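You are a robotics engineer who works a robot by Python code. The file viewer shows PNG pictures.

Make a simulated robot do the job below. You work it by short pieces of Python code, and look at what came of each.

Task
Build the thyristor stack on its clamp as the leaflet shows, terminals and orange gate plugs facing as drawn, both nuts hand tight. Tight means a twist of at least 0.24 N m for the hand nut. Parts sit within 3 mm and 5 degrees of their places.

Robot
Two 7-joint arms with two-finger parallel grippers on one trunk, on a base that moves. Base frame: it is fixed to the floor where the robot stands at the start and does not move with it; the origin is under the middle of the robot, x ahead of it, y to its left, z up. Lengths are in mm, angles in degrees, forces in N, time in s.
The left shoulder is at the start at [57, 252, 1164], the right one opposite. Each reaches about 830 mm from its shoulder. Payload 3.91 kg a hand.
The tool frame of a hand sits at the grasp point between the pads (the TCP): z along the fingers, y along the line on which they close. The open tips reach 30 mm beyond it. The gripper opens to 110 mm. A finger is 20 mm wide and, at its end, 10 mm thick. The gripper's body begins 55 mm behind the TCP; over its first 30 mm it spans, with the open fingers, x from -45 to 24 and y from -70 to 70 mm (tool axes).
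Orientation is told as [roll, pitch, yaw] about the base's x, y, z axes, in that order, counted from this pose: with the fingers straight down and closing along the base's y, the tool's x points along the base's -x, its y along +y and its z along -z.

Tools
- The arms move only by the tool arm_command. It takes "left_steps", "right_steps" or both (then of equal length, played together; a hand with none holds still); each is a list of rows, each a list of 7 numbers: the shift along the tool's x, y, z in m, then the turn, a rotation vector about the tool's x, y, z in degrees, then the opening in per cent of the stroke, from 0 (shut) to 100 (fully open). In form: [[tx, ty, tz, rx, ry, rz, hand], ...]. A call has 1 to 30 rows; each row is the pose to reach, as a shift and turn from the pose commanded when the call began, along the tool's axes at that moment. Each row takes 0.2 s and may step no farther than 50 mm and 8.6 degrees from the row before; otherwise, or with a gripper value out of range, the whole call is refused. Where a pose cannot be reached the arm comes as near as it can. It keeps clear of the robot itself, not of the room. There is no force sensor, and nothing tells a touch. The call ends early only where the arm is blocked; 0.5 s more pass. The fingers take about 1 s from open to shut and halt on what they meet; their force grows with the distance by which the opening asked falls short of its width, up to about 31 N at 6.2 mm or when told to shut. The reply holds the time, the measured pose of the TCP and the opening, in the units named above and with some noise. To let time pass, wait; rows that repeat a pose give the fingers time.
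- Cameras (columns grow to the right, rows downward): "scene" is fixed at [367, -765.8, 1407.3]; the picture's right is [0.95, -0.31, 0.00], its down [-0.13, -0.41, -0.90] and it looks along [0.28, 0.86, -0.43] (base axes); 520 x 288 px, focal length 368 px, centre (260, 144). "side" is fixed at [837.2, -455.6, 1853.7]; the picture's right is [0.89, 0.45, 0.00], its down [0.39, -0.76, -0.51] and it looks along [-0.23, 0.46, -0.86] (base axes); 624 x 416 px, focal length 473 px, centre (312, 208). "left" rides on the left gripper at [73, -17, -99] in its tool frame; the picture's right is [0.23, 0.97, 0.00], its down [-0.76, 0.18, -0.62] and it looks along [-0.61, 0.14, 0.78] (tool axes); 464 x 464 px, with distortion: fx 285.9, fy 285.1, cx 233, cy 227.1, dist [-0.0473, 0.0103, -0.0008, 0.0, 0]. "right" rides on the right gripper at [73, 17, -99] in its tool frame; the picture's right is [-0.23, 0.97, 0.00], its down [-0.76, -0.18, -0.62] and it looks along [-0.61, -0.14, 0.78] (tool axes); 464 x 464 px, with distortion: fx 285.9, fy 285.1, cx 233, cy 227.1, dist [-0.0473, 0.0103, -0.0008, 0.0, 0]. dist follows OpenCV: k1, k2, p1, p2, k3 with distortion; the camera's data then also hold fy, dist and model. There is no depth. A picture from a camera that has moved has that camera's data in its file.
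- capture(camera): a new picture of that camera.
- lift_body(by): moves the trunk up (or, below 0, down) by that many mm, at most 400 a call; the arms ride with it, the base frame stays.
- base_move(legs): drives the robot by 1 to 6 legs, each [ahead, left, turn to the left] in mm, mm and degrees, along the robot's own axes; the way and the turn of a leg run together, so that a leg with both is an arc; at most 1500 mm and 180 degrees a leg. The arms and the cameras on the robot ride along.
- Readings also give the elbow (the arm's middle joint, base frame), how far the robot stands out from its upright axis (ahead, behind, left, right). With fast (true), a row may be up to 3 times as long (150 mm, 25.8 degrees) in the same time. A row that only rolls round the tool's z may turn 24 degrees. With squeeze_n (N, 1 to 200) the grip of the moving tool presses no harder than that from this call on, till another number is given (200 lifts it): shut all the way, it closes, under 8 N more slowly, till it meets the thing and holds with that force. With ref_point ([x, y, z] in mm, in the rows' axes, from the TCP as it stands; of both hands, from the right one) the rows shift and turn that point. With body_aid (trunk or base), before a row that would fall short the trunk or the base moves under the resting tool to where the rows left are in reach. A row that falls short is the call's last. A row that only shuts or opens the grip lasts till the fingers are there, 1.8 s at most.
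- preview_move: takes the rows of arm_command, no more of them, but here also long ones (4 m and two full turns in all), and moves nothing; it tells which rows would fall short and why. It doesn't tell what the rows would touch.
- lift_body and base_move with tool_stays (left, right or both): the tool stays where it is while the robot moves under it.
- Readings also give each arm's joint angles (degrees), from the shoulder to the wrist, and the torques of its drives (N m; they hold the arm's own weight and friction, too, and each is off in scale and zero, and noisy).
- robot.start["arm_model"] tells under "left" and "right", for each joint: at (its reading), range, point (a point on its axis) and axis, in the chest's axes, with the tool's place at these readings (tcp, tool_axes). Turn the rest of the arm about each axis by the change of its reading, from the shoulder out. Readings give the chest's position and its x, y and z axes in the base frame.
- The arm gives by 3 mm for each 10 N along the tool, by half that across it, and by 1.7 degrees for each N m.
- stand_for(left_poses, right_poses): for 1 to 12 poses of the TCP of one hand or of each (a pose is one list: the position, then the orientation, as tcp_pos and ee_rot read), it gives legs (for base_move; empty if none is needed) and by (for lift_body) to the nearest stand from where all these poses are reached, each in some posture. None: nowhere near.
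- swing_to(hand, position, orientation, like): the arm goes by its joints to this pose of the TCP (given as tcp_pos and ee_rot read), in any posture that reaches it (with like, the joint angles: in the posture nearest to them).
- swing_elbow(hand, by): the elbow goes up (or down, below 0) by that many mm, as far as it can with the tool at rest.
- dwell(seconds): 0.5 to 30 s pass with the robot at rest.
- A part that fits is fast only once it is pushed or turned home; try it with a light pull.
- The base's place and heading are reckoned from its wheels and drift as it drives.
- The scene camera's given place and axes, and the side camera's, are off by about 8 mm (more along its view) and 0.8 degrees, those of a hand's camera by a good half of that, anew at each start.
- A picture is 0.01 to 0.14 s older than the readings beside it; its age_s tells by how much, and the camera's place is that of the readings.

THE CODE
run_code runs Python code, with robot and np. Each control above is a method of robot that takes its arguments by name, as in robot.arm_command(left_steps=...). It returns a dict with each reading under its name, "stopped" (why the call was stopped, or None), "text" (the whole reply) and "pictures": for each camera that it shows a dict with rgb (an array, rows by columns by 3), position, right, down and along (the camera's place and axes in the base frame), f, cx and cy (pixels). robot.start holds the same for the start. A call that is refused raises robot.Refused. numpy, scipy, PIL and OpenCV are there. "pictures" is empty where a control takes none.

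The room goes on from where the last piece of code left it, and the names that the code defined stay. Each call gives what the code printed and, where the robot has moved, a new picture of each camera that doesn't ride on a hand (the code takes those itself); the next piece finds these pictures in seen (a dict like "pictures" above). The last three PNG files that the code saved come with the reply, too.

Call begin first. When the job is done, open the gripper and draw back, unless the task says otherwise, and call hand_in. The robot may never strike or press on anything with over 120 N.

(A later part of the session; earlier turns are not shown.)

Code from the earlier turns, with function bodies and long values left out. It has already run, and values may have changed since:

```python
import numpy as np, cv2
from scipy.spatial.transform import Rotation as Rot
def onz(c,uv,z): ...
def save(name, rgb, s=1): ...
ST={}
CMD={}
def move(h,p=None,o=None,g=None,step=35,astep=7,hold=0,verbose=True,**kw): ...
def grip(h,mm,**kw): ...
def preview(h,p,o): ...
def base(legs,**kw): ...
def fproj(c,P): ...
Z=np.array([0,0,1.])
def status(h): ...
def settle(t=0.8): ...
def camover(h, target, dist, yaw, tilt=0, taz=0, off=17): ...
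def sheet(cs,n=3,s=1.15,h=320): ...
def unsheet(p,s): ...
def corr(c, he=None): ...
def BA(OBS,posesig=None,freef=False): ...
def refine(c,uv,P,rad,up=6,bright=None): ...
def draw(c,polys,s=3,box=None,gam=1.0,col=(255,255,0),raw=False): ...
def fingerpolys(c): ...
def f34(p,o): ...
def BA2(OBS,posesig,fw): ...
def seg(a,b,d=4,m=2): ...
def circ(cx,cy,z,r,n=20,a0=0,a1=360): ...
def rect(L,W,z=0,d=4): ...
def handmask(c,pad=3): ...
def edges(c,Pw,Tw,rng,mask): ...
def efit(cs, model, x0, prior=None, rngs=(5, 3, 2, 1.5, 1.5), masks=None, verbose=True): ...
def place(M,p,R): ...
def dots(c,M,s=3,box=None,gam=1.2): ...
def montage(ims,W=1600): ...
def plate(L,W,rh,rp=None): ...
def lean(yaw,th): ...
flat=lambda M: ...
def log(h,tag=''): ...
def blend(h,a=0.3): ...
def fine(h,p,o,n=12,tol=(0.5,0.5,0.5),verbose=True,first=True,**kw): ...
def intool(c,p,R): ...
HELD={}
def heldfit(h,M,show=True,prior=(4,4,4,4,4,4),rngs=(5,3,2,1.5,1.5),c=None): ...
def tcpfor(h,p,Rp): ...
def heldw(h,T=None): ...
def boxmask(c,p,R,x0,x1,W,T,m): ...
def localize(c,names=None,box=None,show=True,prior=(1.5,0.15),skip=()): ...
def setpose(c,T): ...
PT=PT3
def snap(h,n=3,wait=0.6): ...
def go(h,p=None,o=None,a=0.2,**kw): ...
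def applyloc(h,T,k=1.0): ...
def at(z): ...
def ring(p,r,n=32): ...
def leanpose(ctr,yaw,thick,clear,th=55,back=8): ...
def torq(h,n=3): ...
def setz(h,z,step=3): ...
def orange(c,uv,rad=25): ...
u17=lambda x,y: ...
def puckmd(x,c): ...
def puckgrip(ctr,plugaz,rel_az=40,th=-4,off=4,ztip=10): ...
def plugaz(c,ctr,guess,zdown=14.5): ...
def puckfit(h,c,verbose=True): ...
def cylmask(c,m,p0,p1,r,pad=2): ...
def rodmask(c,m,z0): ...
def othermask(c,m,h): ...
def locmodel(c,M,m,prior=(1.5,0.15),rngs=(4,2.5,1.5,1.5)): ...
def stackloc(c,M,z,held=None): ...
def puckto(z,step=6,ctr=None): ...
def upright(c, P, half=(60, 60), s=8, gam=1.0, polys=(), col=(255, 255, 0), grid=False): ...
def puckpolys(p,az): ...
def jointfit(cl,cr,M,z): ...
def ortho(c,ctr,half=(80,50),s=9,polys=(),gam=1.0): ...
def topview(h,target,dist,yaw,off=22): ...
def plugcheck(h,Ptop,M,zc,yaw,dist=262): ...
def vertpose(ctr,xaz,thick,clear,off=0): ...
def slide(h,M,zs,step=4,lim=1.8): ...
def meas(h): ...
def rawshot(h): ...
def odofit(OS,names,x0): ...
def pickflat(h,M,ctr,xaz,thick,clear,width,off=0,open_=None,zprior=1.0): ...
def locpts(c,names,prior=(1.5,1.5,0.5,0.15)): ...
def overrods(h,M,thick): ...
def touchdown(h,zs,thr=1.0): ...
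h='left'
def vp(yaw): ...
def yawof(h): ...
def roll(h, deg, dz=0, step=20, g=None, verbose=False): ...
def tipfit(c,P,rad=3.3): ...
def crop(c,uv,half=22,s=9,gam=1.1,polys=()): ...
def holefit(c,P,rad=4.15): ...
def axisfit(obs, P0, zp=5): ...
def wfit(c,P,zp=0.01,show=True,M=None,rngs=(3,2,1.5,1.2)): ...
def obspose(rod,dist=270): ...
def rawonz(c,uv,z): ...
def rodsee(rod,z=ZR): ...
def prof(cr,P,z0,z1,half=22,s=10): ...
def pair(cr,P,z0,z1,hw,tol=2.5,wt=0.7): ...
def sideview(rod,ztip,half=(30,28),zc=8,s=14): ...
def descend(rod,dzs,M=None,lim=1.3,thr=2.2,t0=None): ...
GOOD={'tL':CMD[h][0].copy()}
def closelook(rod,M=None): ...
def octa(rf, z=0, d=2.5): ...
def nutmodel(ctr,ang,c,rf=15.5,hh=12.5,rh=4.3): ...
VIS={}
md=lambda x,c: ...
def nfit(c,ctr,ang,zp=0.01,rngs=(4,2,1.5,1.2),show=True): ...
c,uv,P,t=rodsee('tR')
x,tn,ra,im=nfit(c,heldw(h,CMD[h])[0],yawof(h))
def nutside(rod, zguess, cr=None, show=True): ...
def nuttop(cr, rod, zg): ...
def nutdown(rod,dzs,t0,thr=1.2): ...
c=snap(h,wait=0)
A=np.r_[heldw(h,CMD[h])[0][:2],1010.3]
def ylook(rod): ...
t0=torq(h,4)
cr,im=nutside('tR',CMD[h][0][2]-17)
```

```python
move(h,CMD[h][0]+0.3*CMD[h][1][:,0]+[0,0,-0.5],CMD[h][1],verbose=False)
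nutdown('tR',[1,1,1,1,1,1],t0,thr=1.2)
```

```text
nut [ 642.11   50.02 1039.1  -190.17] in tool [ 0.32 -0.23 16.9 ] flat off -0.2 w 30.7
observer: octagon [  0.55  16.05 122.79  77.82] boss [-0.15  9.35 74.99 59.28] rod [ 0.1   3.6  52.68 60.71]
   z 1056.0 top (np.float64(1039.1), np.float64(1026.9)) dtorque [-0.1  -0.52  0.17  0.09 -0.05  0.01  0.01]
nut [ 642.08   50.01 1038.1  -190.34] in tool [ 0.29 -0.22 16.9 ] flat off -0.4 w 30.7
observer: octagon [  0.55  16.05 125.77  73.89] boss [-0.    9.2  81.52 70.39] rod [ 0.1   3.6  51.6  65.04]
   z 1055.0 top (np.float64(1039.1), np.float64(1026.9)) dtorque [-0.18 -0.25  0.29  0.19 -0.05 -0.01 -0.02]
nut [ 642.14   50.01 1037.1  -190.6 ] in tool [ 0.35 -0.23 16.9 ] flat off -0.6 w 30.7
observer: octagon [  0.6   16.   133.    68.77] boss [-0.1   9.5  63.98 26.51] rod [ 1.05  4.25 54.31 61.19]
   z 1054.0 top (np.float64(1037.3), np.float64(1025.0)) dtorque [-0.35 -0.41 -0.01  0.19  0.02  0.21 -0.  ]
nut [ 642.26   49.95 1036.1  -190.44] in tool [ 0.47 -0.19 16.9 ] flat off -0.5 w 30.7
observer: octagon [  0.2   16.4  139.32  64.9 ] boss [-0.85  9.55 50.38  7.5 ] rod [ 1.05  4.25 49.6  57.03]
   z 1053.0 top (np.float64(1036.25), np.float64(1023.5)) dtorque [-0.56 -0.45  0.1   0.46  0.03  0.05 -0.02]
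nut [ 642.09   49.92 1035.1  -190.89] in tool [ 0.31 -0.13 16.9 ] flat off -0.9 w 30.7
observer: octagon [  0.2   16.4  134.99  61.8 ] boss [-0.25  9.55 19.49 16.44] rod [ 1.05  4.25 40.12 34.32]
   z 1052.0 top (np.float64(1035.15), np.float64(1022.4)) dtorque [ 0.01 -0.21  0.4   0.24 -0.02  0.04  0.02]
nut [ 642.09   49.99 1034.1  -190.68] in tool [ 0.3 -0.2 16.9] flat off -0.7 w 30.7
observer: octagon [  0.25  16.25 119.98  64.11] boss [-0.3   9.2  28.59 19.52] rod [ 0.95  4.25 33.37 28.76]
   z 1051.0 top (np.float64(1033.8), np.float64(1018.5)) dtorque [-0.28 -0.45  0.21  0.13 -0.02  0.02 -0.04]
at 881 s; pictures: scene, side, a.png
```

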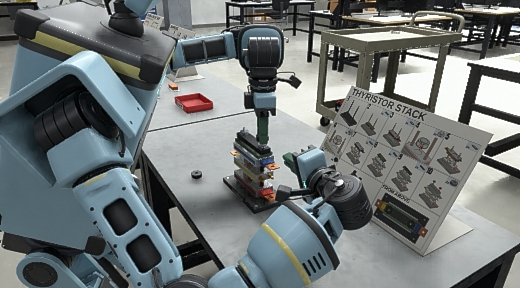

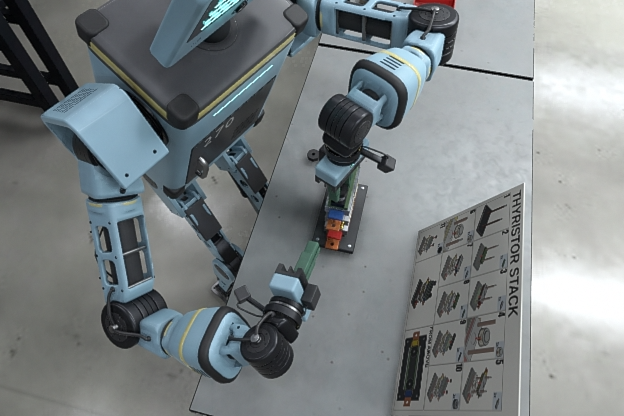

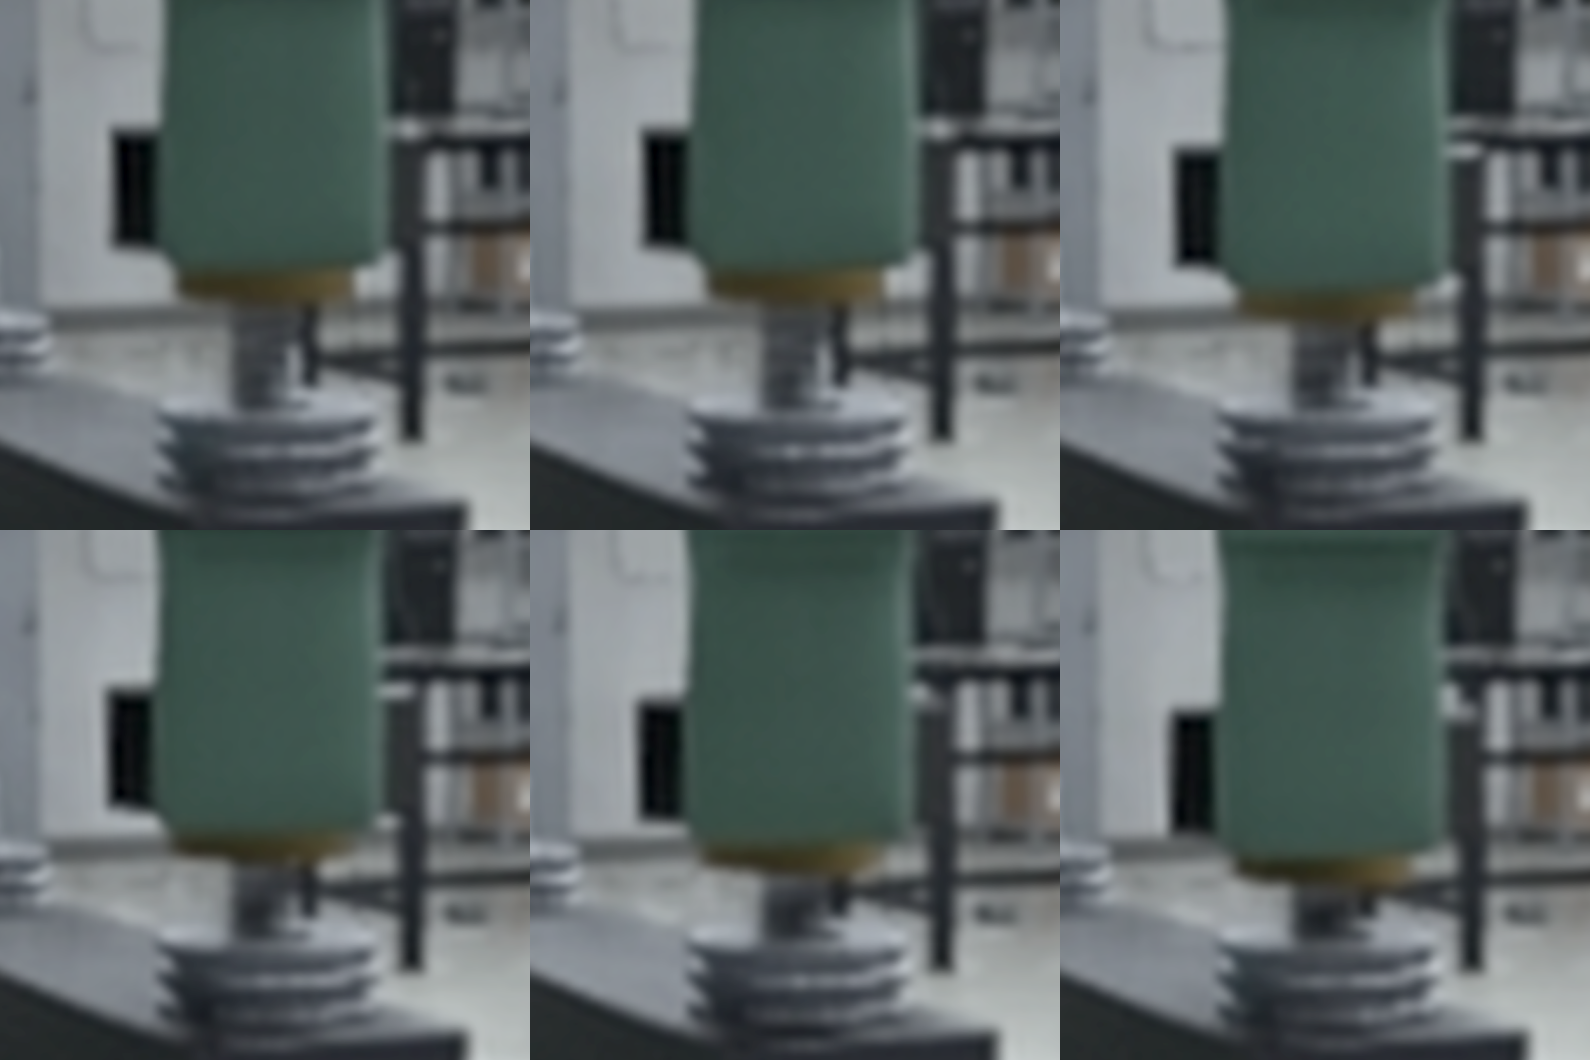

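```python
t0=torq(h,4)
nutdown('tR',[0.8,0.8,0.8,0.8,0.8],t0,thr=1.0)
```

```text
nut [ 642.27   49.93 1033.3  -190.39] in tool [ 0.5  -0.17 16.9 ] flat off -0.4 w 30.7
observer: octagon [  0.25  16.15 122.67  69.81] boss [-0.3   9.1  44.99 22.92] rod [ 0.85  4.25 25.28 23.62]
   z 1050.2 top (np.float64(1032.75), np.float64(1018.55)) dtorque [ 0.46 -0.18  0.04 -0.03  0.01  0.04 -0.  ]
nut [ 642.22   49.89 1032.5  -190.76] in tool [ 0.45 -0.12 16.9 ] flat off -0.8 w 30.7
observer: octagon [  0.2   16.2  120.33  58.43] boss [-0.45  8.95 50.33 17.29] rod [ 1.    4.25 20.55 20.65]
   z 1049.4 top (np.float64(1032.7), np.float64(1018.55)) dtorque [-0.08  0.39 -0.09  0.06 -0.02 -0.02 -0.01]
nut [ 642.18   49.94 1031.7  -190.64] in tool [ 0.4  -0.17 16.9 ] flat off -0.7 w 30.7
observer: octagon [  0.25  16.15 122.2   72.7 ] boss [-0.    9.5  54.   11.35] rod [ 0.85  4.25 14.65 22.68]
   z 1048.6 top (np.float64(1032.05), np.float64(1018.9)) dtorque [-0.33  0.2  -0.11  0.18  0.01 -0.01  0.  ]
nut [ 642.23   49.88 1030.9  -190.71] in tool [ 0.46 -0.11 16.9 ] flat off -0.7 w 30.7
observer: octagon [  0.3   16.1  110.1   72.22] boss [ 0.15  9.45 54.84 16.17] rod [ 0.85  4.25 14.58 25.38]
   z 1047.8 top (np.float64(1032.05), np.float64(1018.95)) dtorque [-1.28 -0.03 -0.74  0.44 -0.02 -0.1   0.  ]
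HALT
at 891 s; pictures: scene, side, a.png
```

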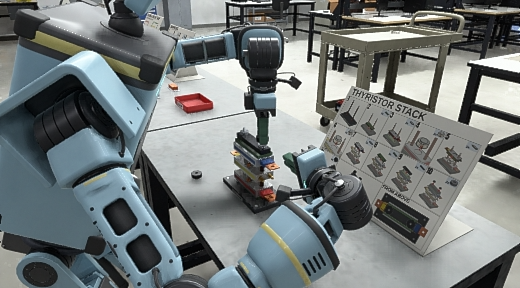

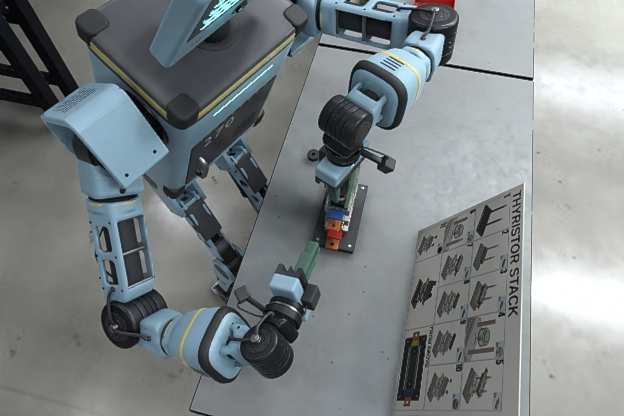

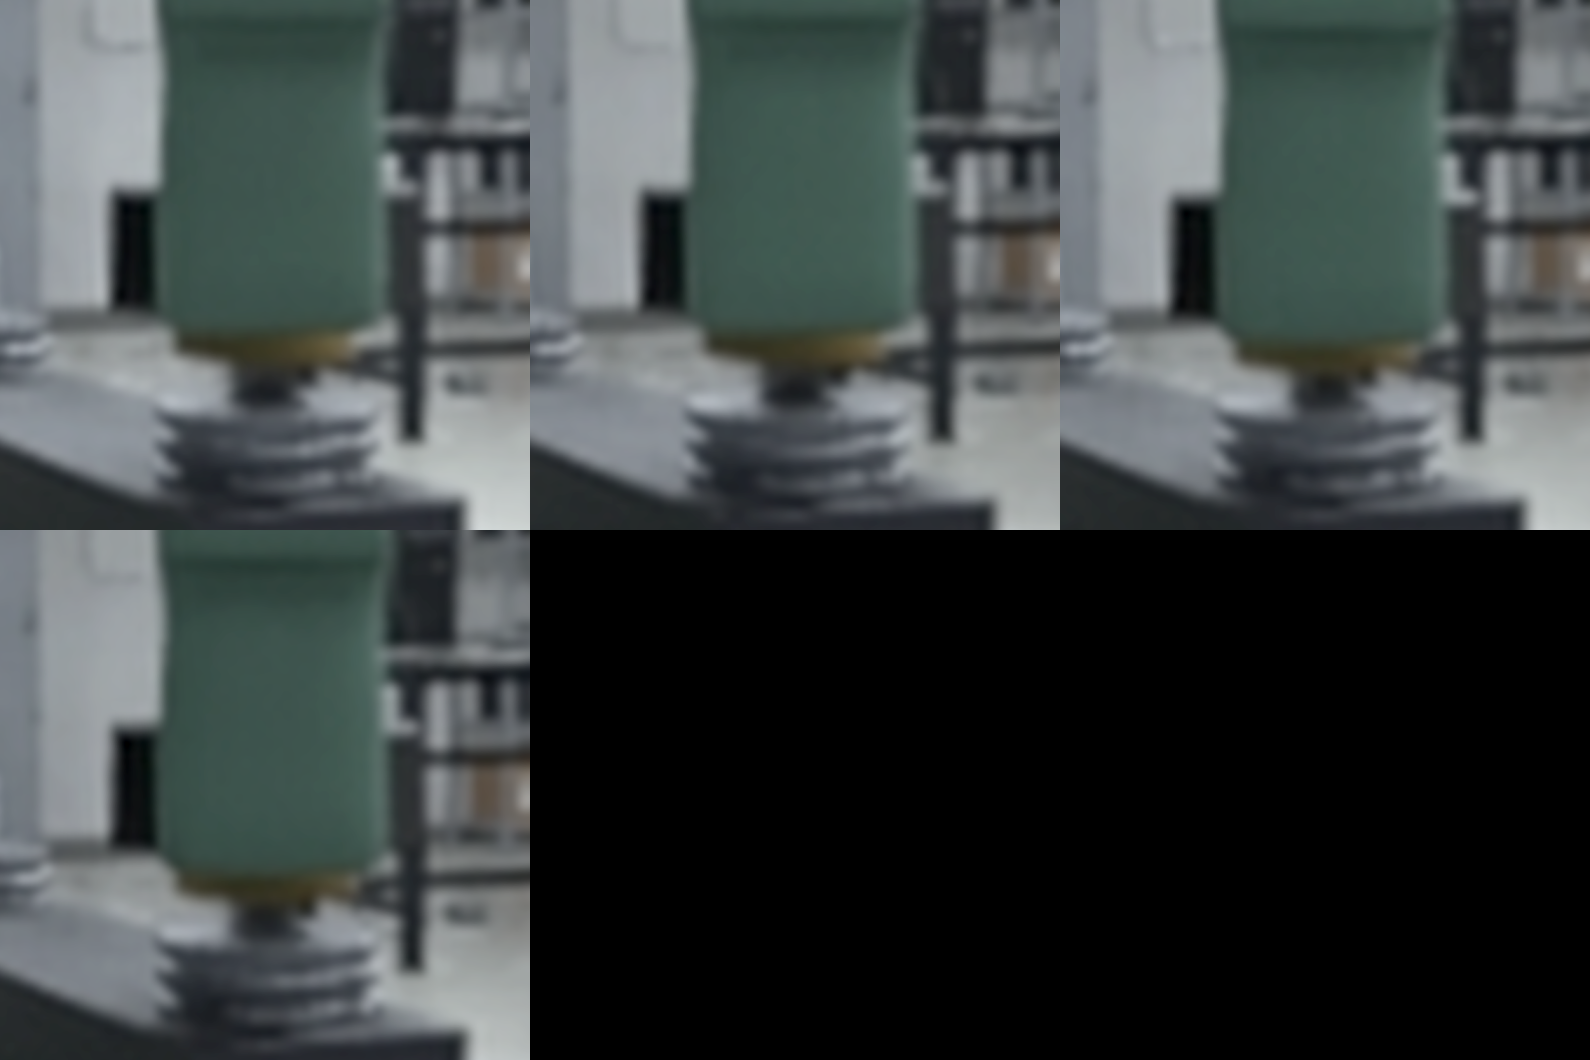

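```python
PITCH=1.25
def yawlag():
    return np.degrees(Rot.from_matrix(meas(h)[1]@CMD[h][1].T).as_rotvec()[2])
def turn(total,piece=45,thr=None,z0=0.0,n=1,pitch=PITCH,step=12):
    # clockwise from above by total degrees; stops once the wrist torque differs from z0 by thr
    done=0
    while done<total-1e-6:
        d=min(piece,total-done); roll(h,-d,dz=-pitch*d/360,step=step); done+=d
        t=torq(h,n); print(f"  turned {done:5.0f} q7 {ST['left_joint angles'][6]:7.1f} lag {yawlag():5.1f} w {ST['left_grip_width']} z {CMD[h][0][2]:.1f} torques {np.round(t,2)}")
        if thr is not None and abs(t[6]-z0)>thr: print('  resistance'); break
    return done
print(t0)
NUT={'tR':0}
NUT['tR']+=turn(250,piece=25,thr=0.2,z0=t0[6])
c=snap(h,wait=0); x,tn,ra,im=nfit(c,heldw(h,CMD[h])[0],yawof(h)); cr,im2=nutside('tR',x[2]); print(nuttop(cr,'tR',x[2]))
save('a.png',montage([im,im2]))
```

```text
[22.86 -0.18  6.68 -0.73 -0.1   0.    0.07]
  turned    25 q7    69.7 lag  -0.0 w 30.7 z 1047.7 torques [21.17 -0.57  5.82 -0.11 -0.12 -0.12  0.02]
  turned    50 q7    44.8 lag  -0.1 w 30.7 z 1047.6 torques [21.18 -0.78  6.12 -0.05 -0.07 -0.06  0.07]
  turned    75 q7    19.9 lag  -0.1 w 30.7 z 1047.5 torques [21.09  0.47  5.25  0.52 -0.02  0.23  0.06]
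  turned   100 q7    -4.9 lag  -0.0 w 30.7 z 1047.5 torques [21.45 -0.92  5.49 -0.16 -0.11 -0.12  0.06]
  turned   125 q7   -30.0 lag  -0.0 w 30.7 z 1047.4 torques [21.17  0.32  5.39  0.08  0.02  0.39  0.11]
  turned   150 q7   -54.9 lag  -0.0 w 30.7 z 1047.3 torques [20.94 -0.05  5.39  0.21  0.11  0.23  0.09]
  turned   175 q7   -79.8 lag  -0.0 w 30.7 z 1047.2 torques [21.2  -0.71  6.04  0.21  0.06 -0.04  0.09]
  turned   200 q7  -104.9 lag  -0.1 w 30.7 z 1047.1 torques [21.2  -0.88  5.46  0.68 -0.09 -0.13  0.05]
  turned   225 q7  -130.1 lag  -0.1 w 30.7 z 1047.0 torques [20.87 -0.67  5.6   0.3  -0.02 -0.07  0.04]
  turned   250 q7  -155.0 lag  -0.1 w 30.7 z 1046.9 torques [21.33 -1.37  5.31  0.23  0.11 -0.09  0.06]
nut [ 641.58   50.22 1030.03  -80.52] in tool [ 0.41 -0.1  16.9 ] flat off -0.5 w 30.7
observer: octagon [ 2.95 15.15 43.45 25.11] boss [ 0.2   9.5  71.72 23.72] rod [1.05 4.25 4.54 9.78]
(np.float64(1026.53), np.float64(1017.28))
at 905 s; pictures: scene, side, a.png
```

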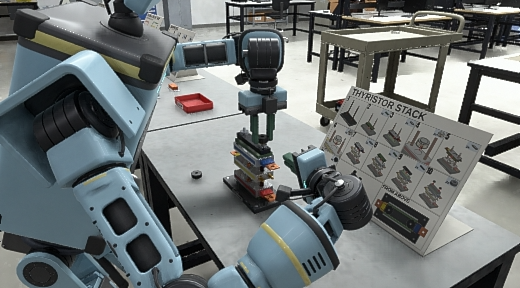

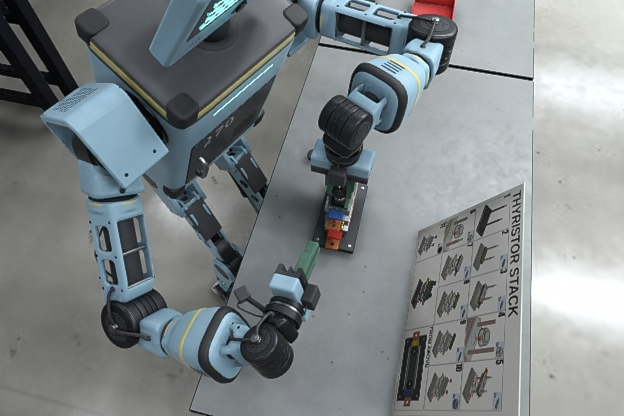

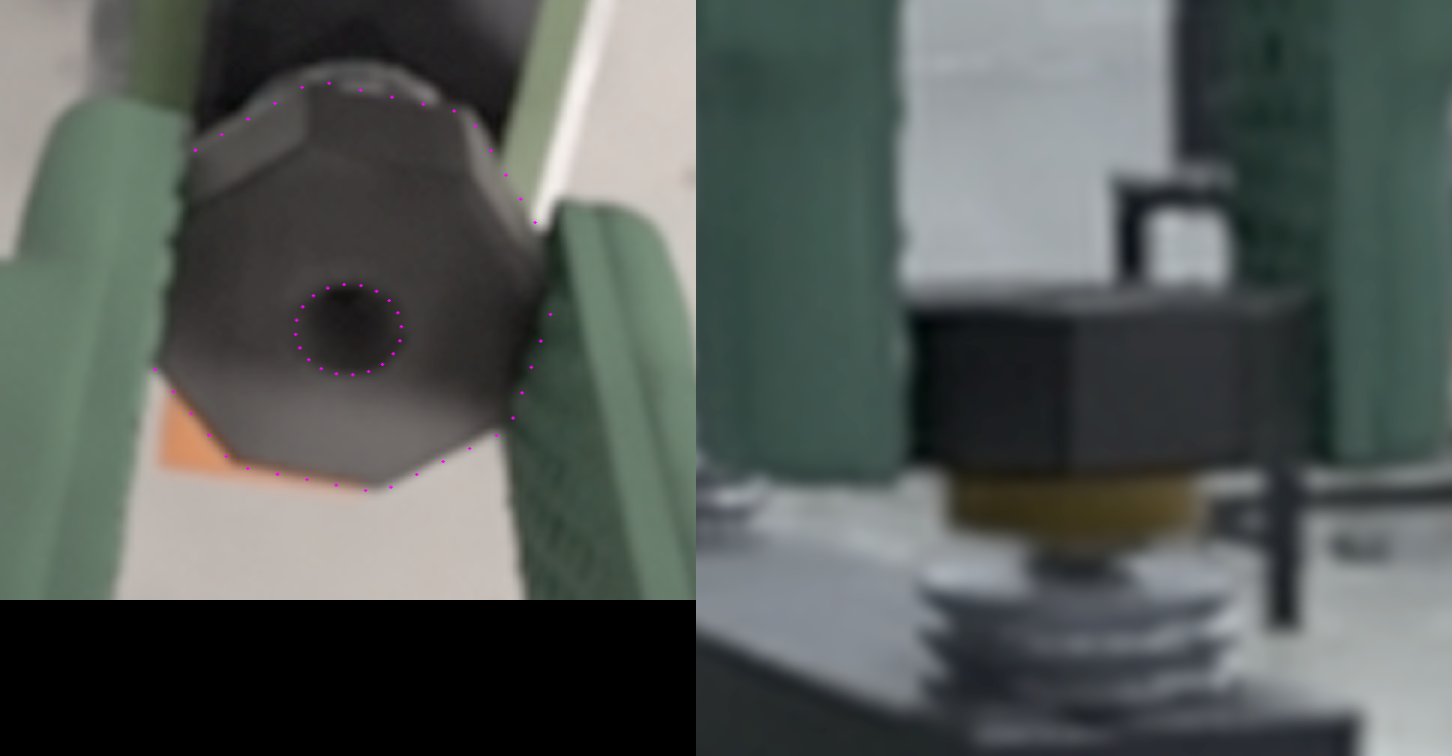

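```python
ta=torq(h,3); cr0=snap('right',n=4,wait=0)
move(h,CMD[h][0]+[0,0,3.2],CMD[h][1],step=1); tb=torq(h,3); cr1=snap('right',n=4,wait=0)
move(h,CMD[h][0]-[0,0,2.6],CMD[h][1],step=1); tc=torq(h,3)
print(ta-t0,tb-t0,tc-t0)
save('a.png',montage([upright(k,PT['tR']+[0,0,0],(27,22),14,1.3) for k in (cr0,cr1)]))
```

```text
left t=907.7 pos [ 641.34   49.23 1048.6 ] rot [0.0, 0.1, -80.2] w=30.7 err [-0.4 -0.6 -1.5] [ 0.1 -0.  -0.1] q=[115, 15, -81, 109, -85, 98, -155] elb=[690, 349, 1191]
left t=910.0 pos [ 641.34   49.23 1048.6 ] rot [0.0, 0.0, -80.1] w=30.7 err [-0.4 -0.6  1.1] [ 0. -0. -0.] q=[115, 15, -81, 109, -85, 98, -155] elb=[690, 349, 1191]
[-2.02 -0.66 -1.18  0.93  0.16 -0.09 -0.01] [ 2.94 -0.08  1.68  0.36 -0.14  0.02  0.03] [-0.88 -0.08 -0.9   0.75 -0.01  0.06  0.02]
at 912 s; pictures: scene, side, a.png
```

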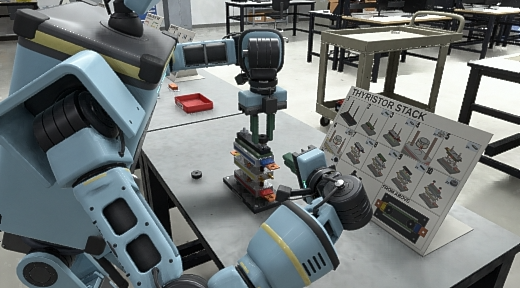

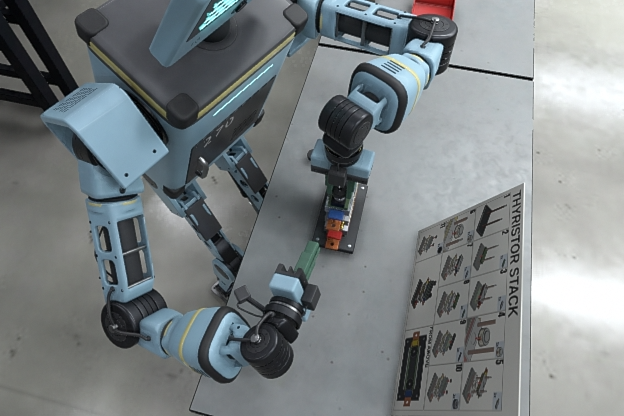

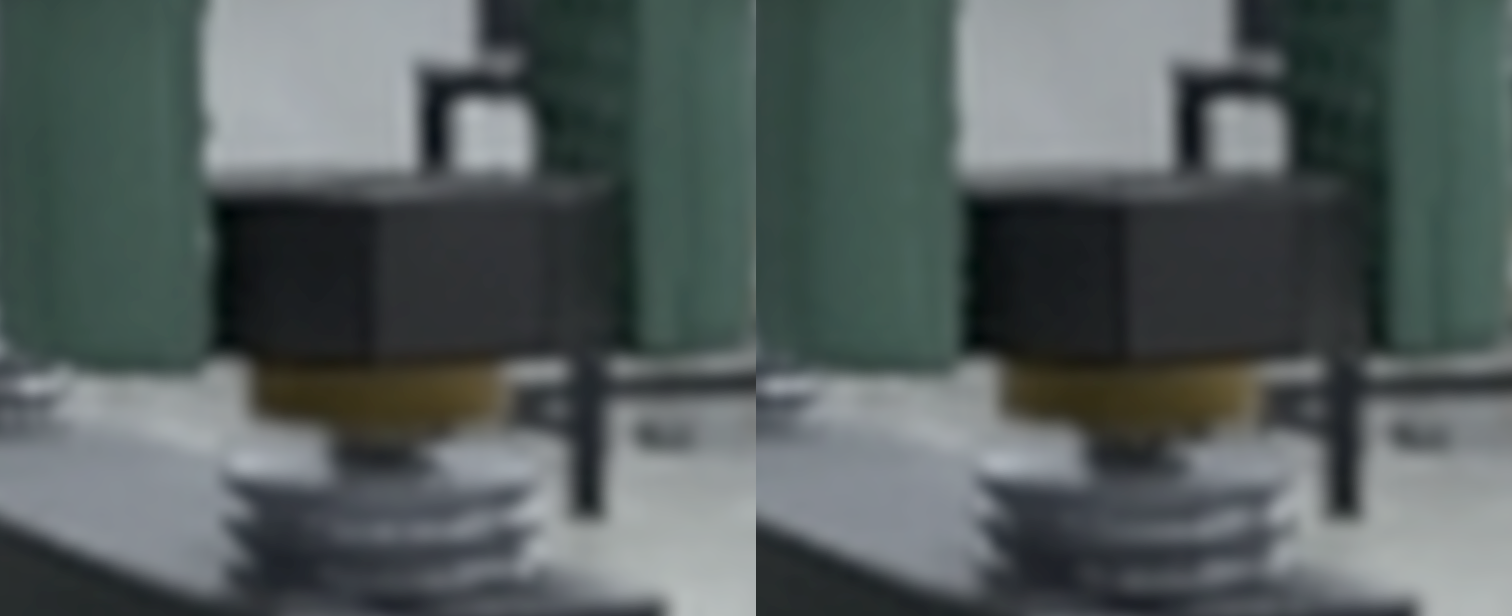

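```python
def regrip(rod,back=315,zt=None):
    grip(h,42,) ; roll(h,back,step=22)
    c=snap(h); ctr=CMD[h][0]-[0,0,16.9]
    x,tn,ra,im=nfit(c,ctr,yawof(h))
    if abs(ra)>1.5: roll(h,ra); print('  flats realigned by',ra)
    assert abs(ra)<12 and np.linalg.norm(tn[:2])<2.5
    tz=torq(h,3); grip(h,34); grip(h,0); tg=torq(h,2); print('  free',np.round(tz,2),'gripped',np.round(tg-tz,2)); return tz,im
Z7=[]
tz,im=regrip('tR'); Z7.append(tz[6])
NUT['tR']+=turn(315,piece=45,thr=0.12,z0=0.065)
cr,im2=nutside('tR',CMD[h][0][2]-17)
save('a.png',montage([im,im2])); print(NUT)
```

```text
left t=912.3 pos [ 642.04   51.23 1048.5 ] rot [0.0, 0.0, -80.1] w=41.5 err [0.3 1.4 1. ] [ 0. -0. -0.] q=[115, 16, -81, 109, -85, 98, -155] elb=[693, 352, 1190]
nut [ 641.79   50.4  1030.63 -125.05] in tool [ 0.47 -0.29 16.9 ] flat off -0.1 w 41.5
left t=918.4 pos [ 642.14   49.33 1048.7 ] rot [0.0, 0.1, -125.2] w=33.3 err [ 0.4 -0.5  1.2] [ 0.1 -0.1 -0.1] q=[128, 16, -96, 109, -76, 84, 158] elb=[680, 354, 1264]
left t=919.2 pos [ 642.14   49.33 1048.7 ] rot [0.0, 0.1, -125.2] w=30.5 err [ 0.4 -0.5  1.2] [ 0.1 -0.1 -0.1] q=[128, 16, -96, 109, -76, 84, 158] elb=[680, 354, 1264]
  free [22.39  0.79  6.26 -1.87 -0.06 -0.    0.09] gripped [-0.16 -0.36  0.03  0.04 -0.    0.01 -0.  ]
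  turned    45 q7   112.8 lag  -0.4 w 30.5 z 1047.4 torques [21.36  0.38  5.54 -1.23 -0.17 -0.09  0.05]
  turned    90 q7    68.7 lag  -0.0 w 30.5 z 1047.2 torques [22.84  0.53  6.41 -1.27 -0.07 -0.08  0.09]
  turned   135 q7    23.8 lag  -0.3 w 30.5 z 1047.1 torques [22.77  0.82  6.25 -1.09 -0.1   0.48  0.11]
  turned   180 q7   -20.9 lag  -0.4 w 30.5 z 1046.9 torques [22.02  0.56  5.66 -0.55 -0.09  0.44  0.01]
  turned   225 q7   -65.5 lag  -0.3 w 30.5 z 1046.8 torques [22.9  -0.12  6.46 -0.58 -0.07 -0.01  0.12]
  turned   270 q7  -110.4 lag  -0.4 w 30.5 z 1046.6 torques [21.76 -0.69  6.08 -0.23 -0.1  -0.07  0.14]
  turned   315 q7  -155.1 lag  -0.3 w 30.5 z 1046.4 torques [21.86 -0.92  5.3   0.09  0.01 -0.04  0.08]
observer: octagon [ 2.95 15.25 42.93 31.28] boss [ 0.05  9.55 75.23 20.96] rod [2.95 3.45 5.73 6.81]
{'tR': 565}
at 932 s; pictures: scene, side, a.png
```

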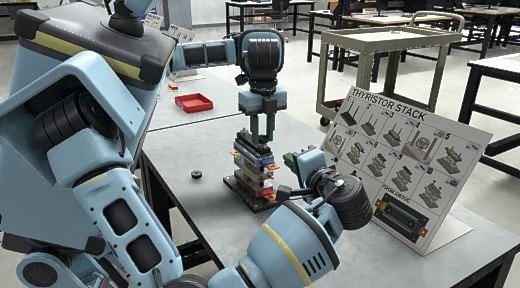

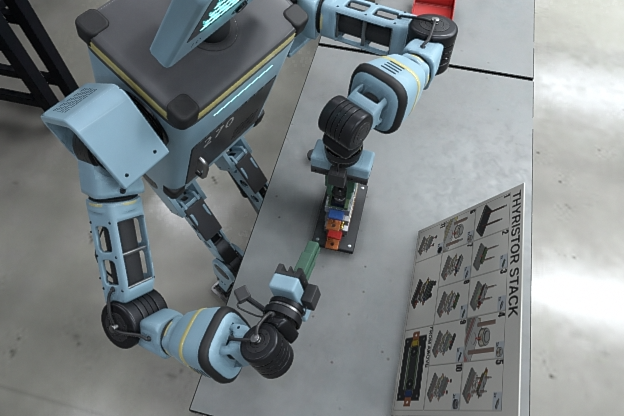

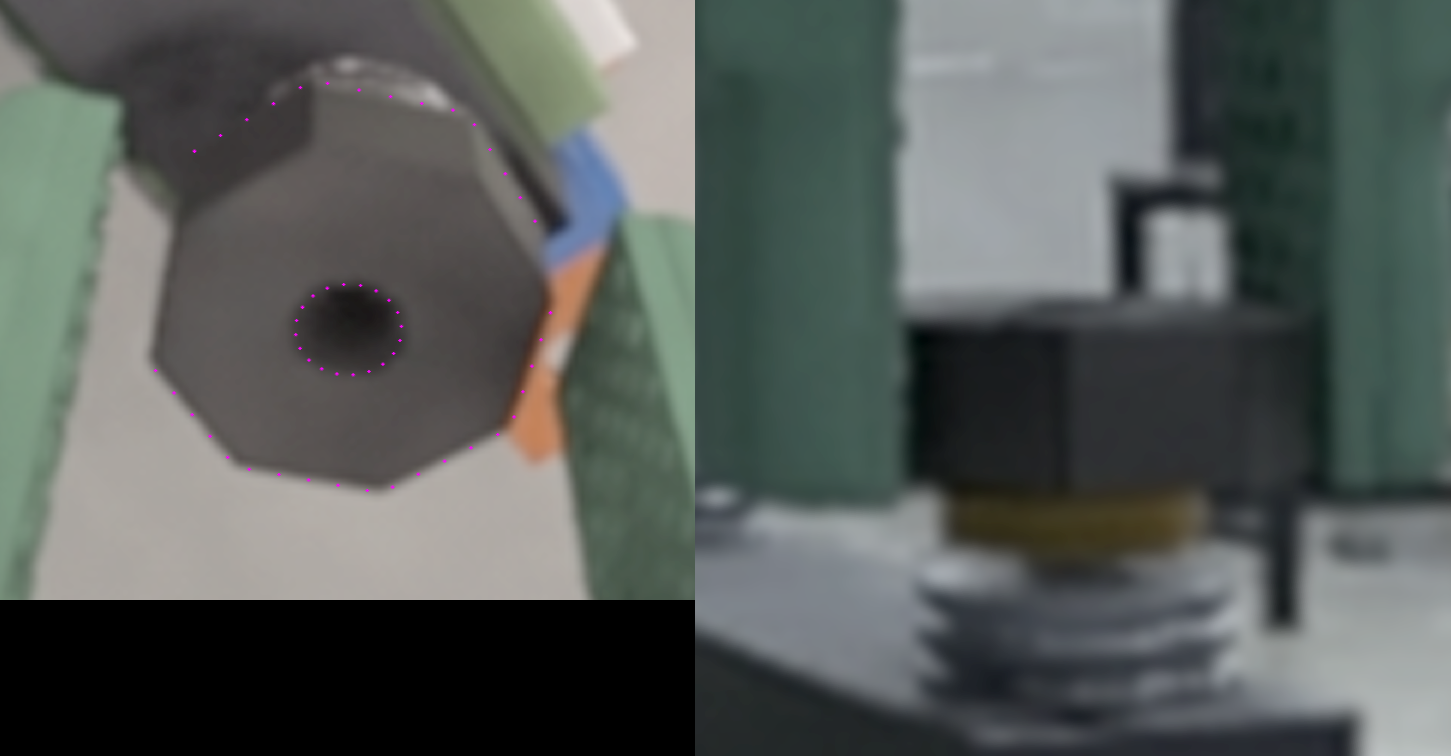

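```python
tz,im=regrip('tR'); Z7.append(tz[6])
NUT['tR']+=turn(315,piece=45,thr=0.11,z0=0.075,n=2)
cr,im2=nutside('tR',CMD[h][0][2]-17)
save('a.png',montage([im,im2])); print(NUT)
```

```text
left t=932.4 pos [ 642.14   49.53 1047.4 ] rot [-0.1, 0.1, -80.4] w=41.7 err [ 0.4 -0.3  1. ] [ 0.1  0.1 -0.3] q=[115, 15, -81, 109, -85, 98, -155] elb=[691, 346, 1189]
nut [ 641.4    49.56 1029.54 -125.13] in tool [-0.43 -0.12 16.9 ] flat off -0.1 w 41.7
left t=938.5 pos [ 642.04   50.43 1047.3 ] rot [0.1, 0.2, -125.1] w=33.5 err [0.3 0.6 0.9] [ 0.1 -0.2 -0. ] q=[130, 16, -97, 109, -75, 83, 157] elb=[679, 351, 1268]
left t=939.3 pos [ 642.14   50.43 1047.3 ] rot [0.1, 0.2, -125.1] w=30.6 err [0.4 0.6 0.9] [ 0.1 -0.2 -0. ] q=[130, 16, -97, 109, -75, 83, 157] elb=[679, 351, 1268]
  free [22.3   0.61  6.42 -2.1  -0.09  0.01  0.08] gripped [-0.15  0.05 -0.19  0.15  0.05  0.01 -0.04]
  turned    45 q7   113.1 lag  -0.4 w 30.6 z 1046.3 torques [21.99 -0.46  6.48 -0.48  0.38  0.12  0.02]
  turned    90 q7    68.7 lag  -0.3 w 30.6 z 1046.1 torques [21.99 -0.24  6.58 -0.1   0.39  0.06  0.03]
  turned   135 q7    24.2 lag  -0.1 w 30.6 z 1046.0 torques [22.34  0.67  6.06  0.3   0.38  0.5   0.02]
  turned   180 q7   -20.8 lag  -0.4 w 30.6 z 1045.8 torques [21.74  1.18  5.36 -0.26 -0.08  0.45  0.06]
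  turned   225 q7   -65.4 lag  -0.2 w 30.6 z 1045.7 torques [21.54  0.6   5.6   0.01  0.03  0.44  0.04]
  turned   270 q7  -110.3 lag  -0.4 w 30.6 z 1045.5 torques [22.76 -0.58  6.71 -0.55 -0.02  0.    0.04]
  turned   315 q7  -155.1 lag  -0.3 w 30.6 z 1045.3 torques [21.32 -1.16  5.8   0.46  0.04 -0.11  0.02]
observer: octagon [ 2.95 15.35 49.82 34.53] boss [-1.    8.5  74.44 17.84] rod [ 2.95  3.45 10.89  5.16]
{'tR': 880}
at 956 s; pictures: scene, side, a.png
```

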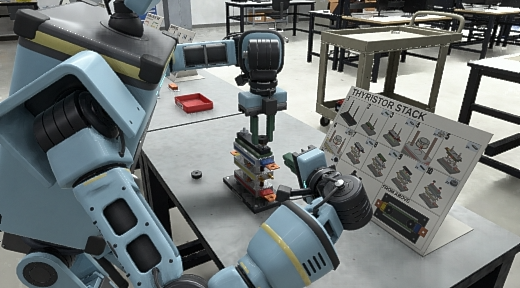

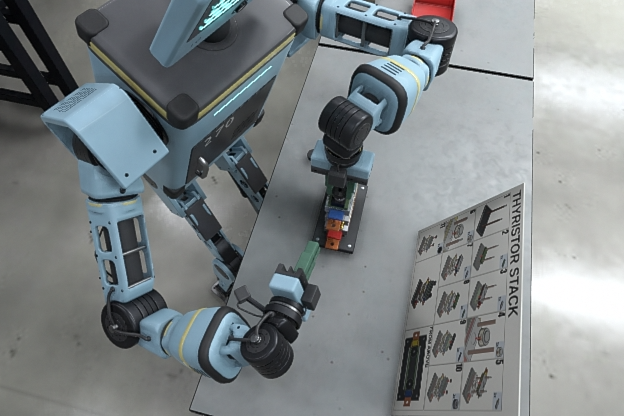

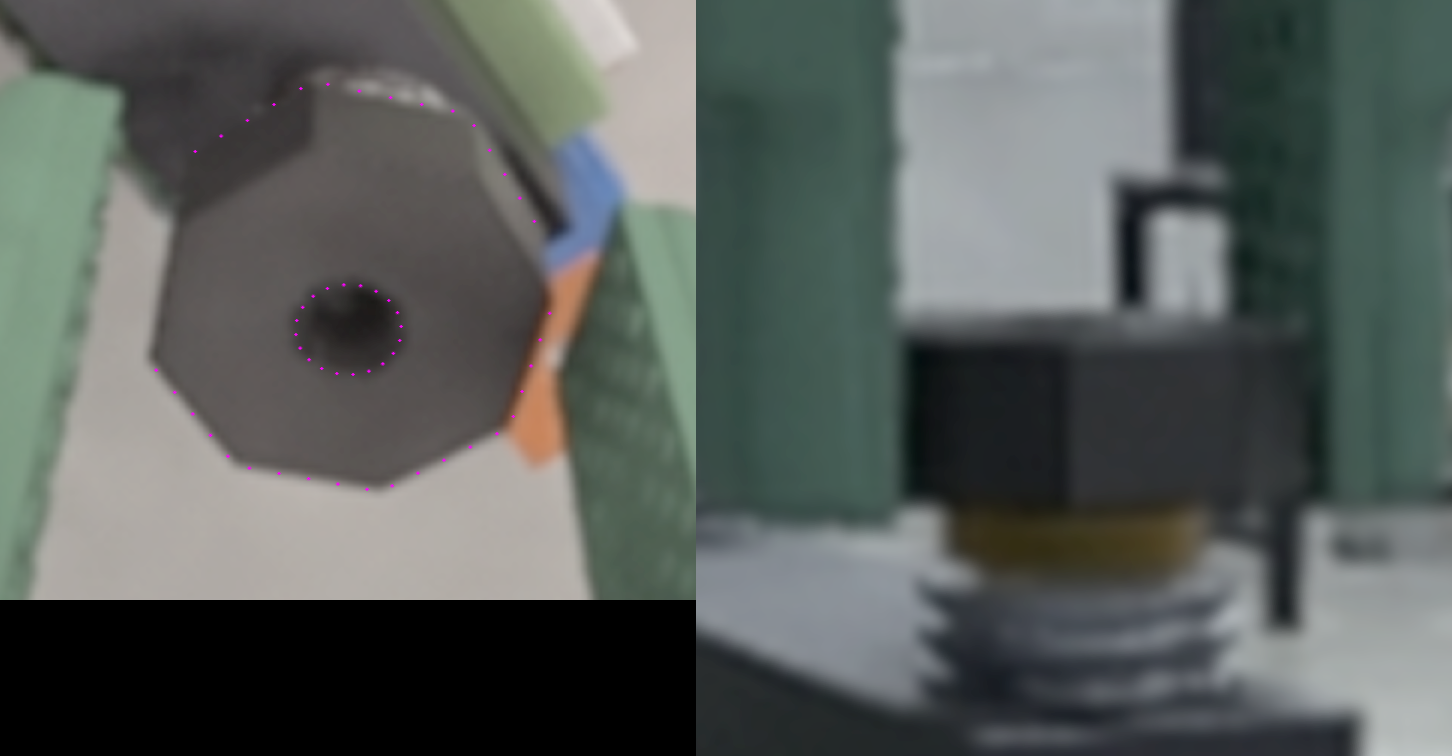

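```python
GOODN={'tR':CMD[h][0].copy()}
grip(h,50)
move(h,CMD[h][0]*[1,1,0]+[0,0,1110],CMD[h][1],step=10)
roll(h,225,step=22); print(status(h))
c_before=snap(h); cr_before=snap('right',wait=0)
print(ST['robot x, y, heading'],ST['stands out'])
r=base([[-110,0,0]])
print(ST['robot x, y, heading']); print(status(h)); print(status('right'))
for y in (103,150,193):
    print(y,end=' '); preview(h,np.r_[PT['n1'][:2],1080],vp(y)); preview(h,np.r_[PT['n1'][:2],875],vp(y))
```

```text
left t=956.3 pos [ 642.24   49.93 1046.  ] rot [0.0, 0.1, -80.4] w=49.6 err [0.5 0.1 0.7] [ 0.1 -0.  -0.3] q=[114, 15, -81, 109, -85, 99, -155] elb=[690, 347, 1188]
left t=958.1 pos [ 642.14   50.03 1110.4 ] rot [0.0, 0.1, -80.4] w=49.6 err [0.4 0.2 0.4] [ 0.1 -0.  -0.3] q=[121, 14, -76, 106, -78, 103, -156] elb=[687, 343, 1226]
left t=960.7 pos [ 642.24   50.33 1110.6 ] rot [0.2, -0.2, 145.1] w=49.6 err [0.5 0.5 0.6] [-0.1  0.3  0.2] q=[144, 15, -101, 106, -62, 81, 62] elb=[649, 356, 1338]
[257.6, 113.9, -11.3] [551.0, 280.0, 368.0, 507.0]
None [148.7, 136.3, -11.1] [551.0, 280.0, 368.0, 507.0] [534.8, 69.1, 1109.9] [550.2, -99.8, 1039.0]
[148.7, 136.3, -11.1]
left t=963.1 pos [ 535.4    71.72 1109.9 ] rot [0.1, 0.1, 145.0] w=49.6 err [0. 0. 0.] [0. 0. 0.] q=[144, 15, -101, 106, -62, 80, 62] elb=[541, 376, 1338]
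right t=963.1 pos [ 551.13  -97.15 1039.  ] rot [84.8, -13.8, 7.2] w=3.4 err [0. 0. 0.] [0. 0. 0.] q=[53, 34, -19, 99, -54, 87, -168] elb=[283, -328, 946]
103 every row is in reach
every row is in reach
150 every row is in reach
every row is in reach
193 every row is in reach
every row is in reach
at 963 s; pictures: scene, side
```

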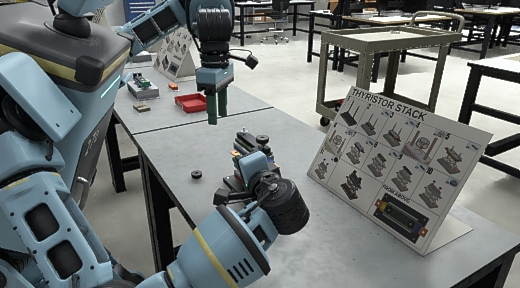

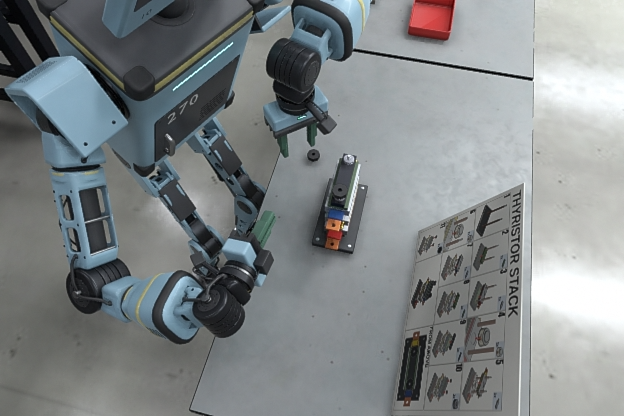

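```python
go(h,np.r_[GOOD['tL'][:2],1100],vp(170),a=0.4)
go(h,np.r_[GOOD['tL'][:2],1070],vp(170),a=0.3,step=10)
c,uv,P,t=rodsee('tL')
im0=crop(c,uv,40,7,polys=[ring(P,3.3),PT['tL']])
go(h,np.r_[GOOD['tL'][:2],1100],vp(170),a=0.2,step=15)
N1=np.r_[PT['n1'][:2],856.8]
go(h,np.r_[N1[:2],1080],vp(150),a=0.3)
go(h,np.r_[N1[:2],960],vp(150),a=0.3,step=20)
c=snap(h)
save('a.png',montage([im0,draw(c,[N1,ring(N1,16)],2,(0,0,464,330),1.2)]))
```

```text
left t=964.4 pos [ 621.85  144.59 1099.8 ] rot [0.0, 0.0, 169.9] w=49.6 err [ 2.5  0.1 -0.2] [ 0. -0.  0.] q=[143, 26, -108, 102, -64, 82, 70] elb=[543, 440, 1320]
left t=965.5 pos [ 617.85  145.88 1069.9 ] rot [-0.1, 0.1, 169.6] w=49.6 err [-1.5  1.4 -0.1] [ 0.1 -0.1 -0.3] q=[141, 26, -110, 104, -67, 78, 72] elb=[548, 439, 1311]
rod seen [2.8  1.16 0.  ] tool [ 4.4  -0.79 47.77] read [-0.94  1.11  0.03]
left t=967.1 pos [ 618.35  145.08 1101.6 ] rot [-0.1, 0.0, 169.8] w=49.6 err [-1.   0.6  1.6] [ 0.1 -0.  -0.1] q=[144, 26, -108, 102, -64, 82, 71] elb=[541, 440, 1324]
left t=968.6 pos [ 490.79  225.53 1080.6 ] rot [0.1, 0.1, 150.0] w=49.6 err [-1.1  0.1  0.6] [-0.1 -0.   0.1] q=[148, 42, -105, 136, -65, 78, 69] elb=[510, 528, 1323]
left t=970.5 pos [490.8  224.43 959.8 ] rot [0.1, 0.0, 150.0] w=49.6 err [-1.1 -1.  -0.2] [-0.1  0.   0.1] q=[136, 38, -118, 138, -88, 68, 77] elb=[543, 503, 1266]
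at 971 s; pictures: scene, side, a.png
```

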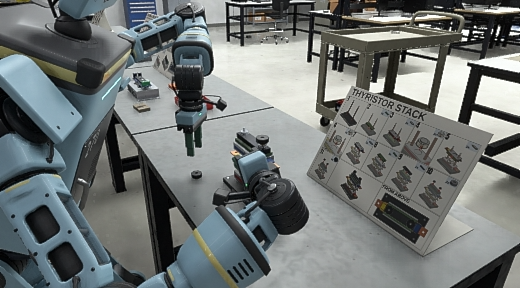

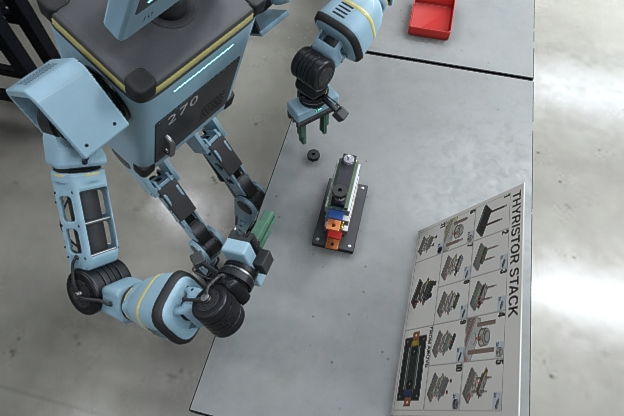

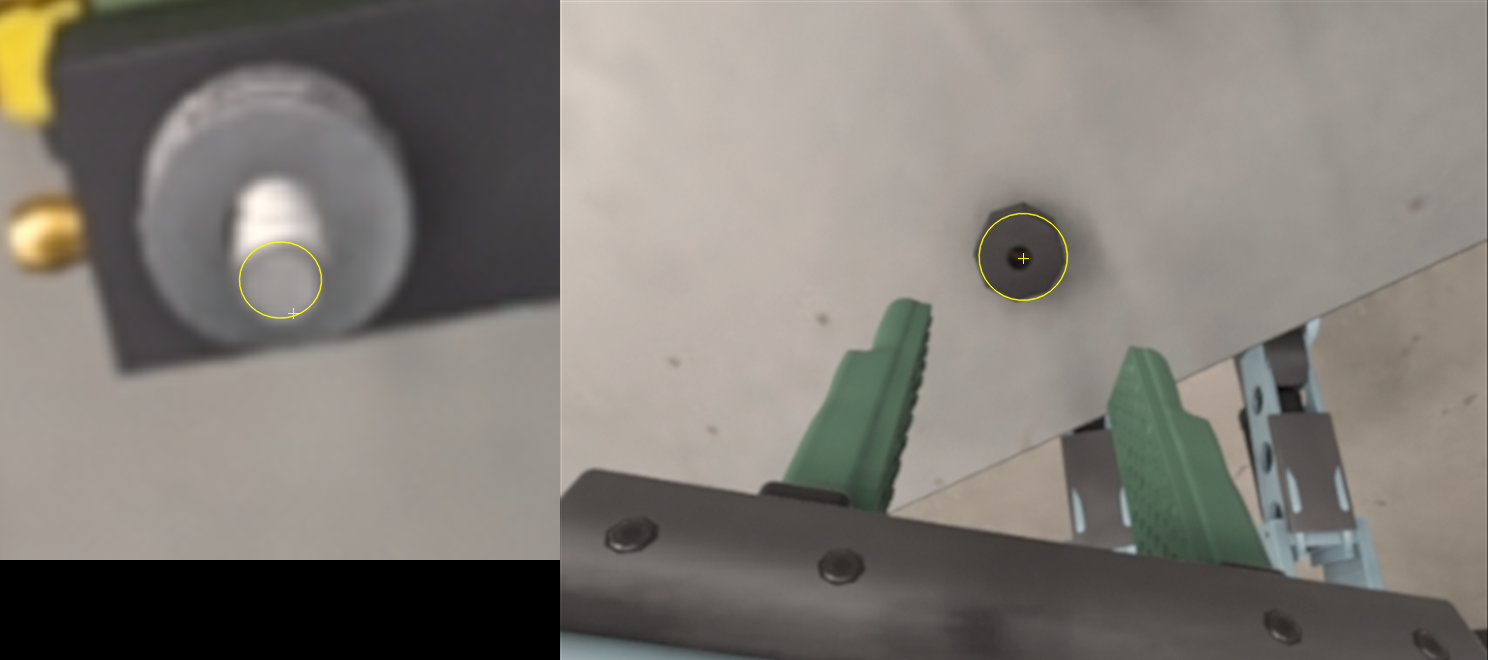

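```python
RODC={'tL':P.copy()}
uv=fproj(corr(c),N1)[0]+[-2.2,0]; N1=np.ravel(onz(corr(c),uv,856.8)); print(N1)
go(h,np.r_[N1[:2],900],vp(150),a=0.25,step=10)
c=snap(h)
uv=holefit(c,N1,4.3); N1=np.ravel(onz(corr(c),uv,856.8)); print(N1)
# search the flats' angle
best=[]
for a in np.arange(0,45,3.):
    VIS.clear(); M=nutmodel(N1,a,c,15.5,11.4,4.3); q,n,ok,b=edges(c,M[:,:3],M[:,3:],1.2,handmask(c)); best.append((b[ok].sum(),a))
a0=max(best)[1]; print(a0)
x,t,ra,im=nfit(c,N1,a0); nfit(c,x[:3],x[3],5); save('a.png',im)
```

```text
[492.33 226.97 856.8 ]
left t=972.6 pos [491.79 226.53 900.9 ] rot [0.1, 0.0, 150.1] w=49.6 err [-0.5 -0.4  0.9] [-0.1  0.   0.2] q=[127, 36, -124, 136, -100, 64, 80] elb=[557, 491, 1229]
[493.16 225.17 856.8 ]
0.0
nut [493.04 225.17 856.8   -0.02] in tool [ 1.57  1.03 43.43] flat off -15.1 w 49.6
nut [493.03 225.17 856.77  -0.06] in tool [ 1.56  1.03 43.46] flat off -15.1 w 49.6
at 973 s; pictures: scene, side, a.png
```

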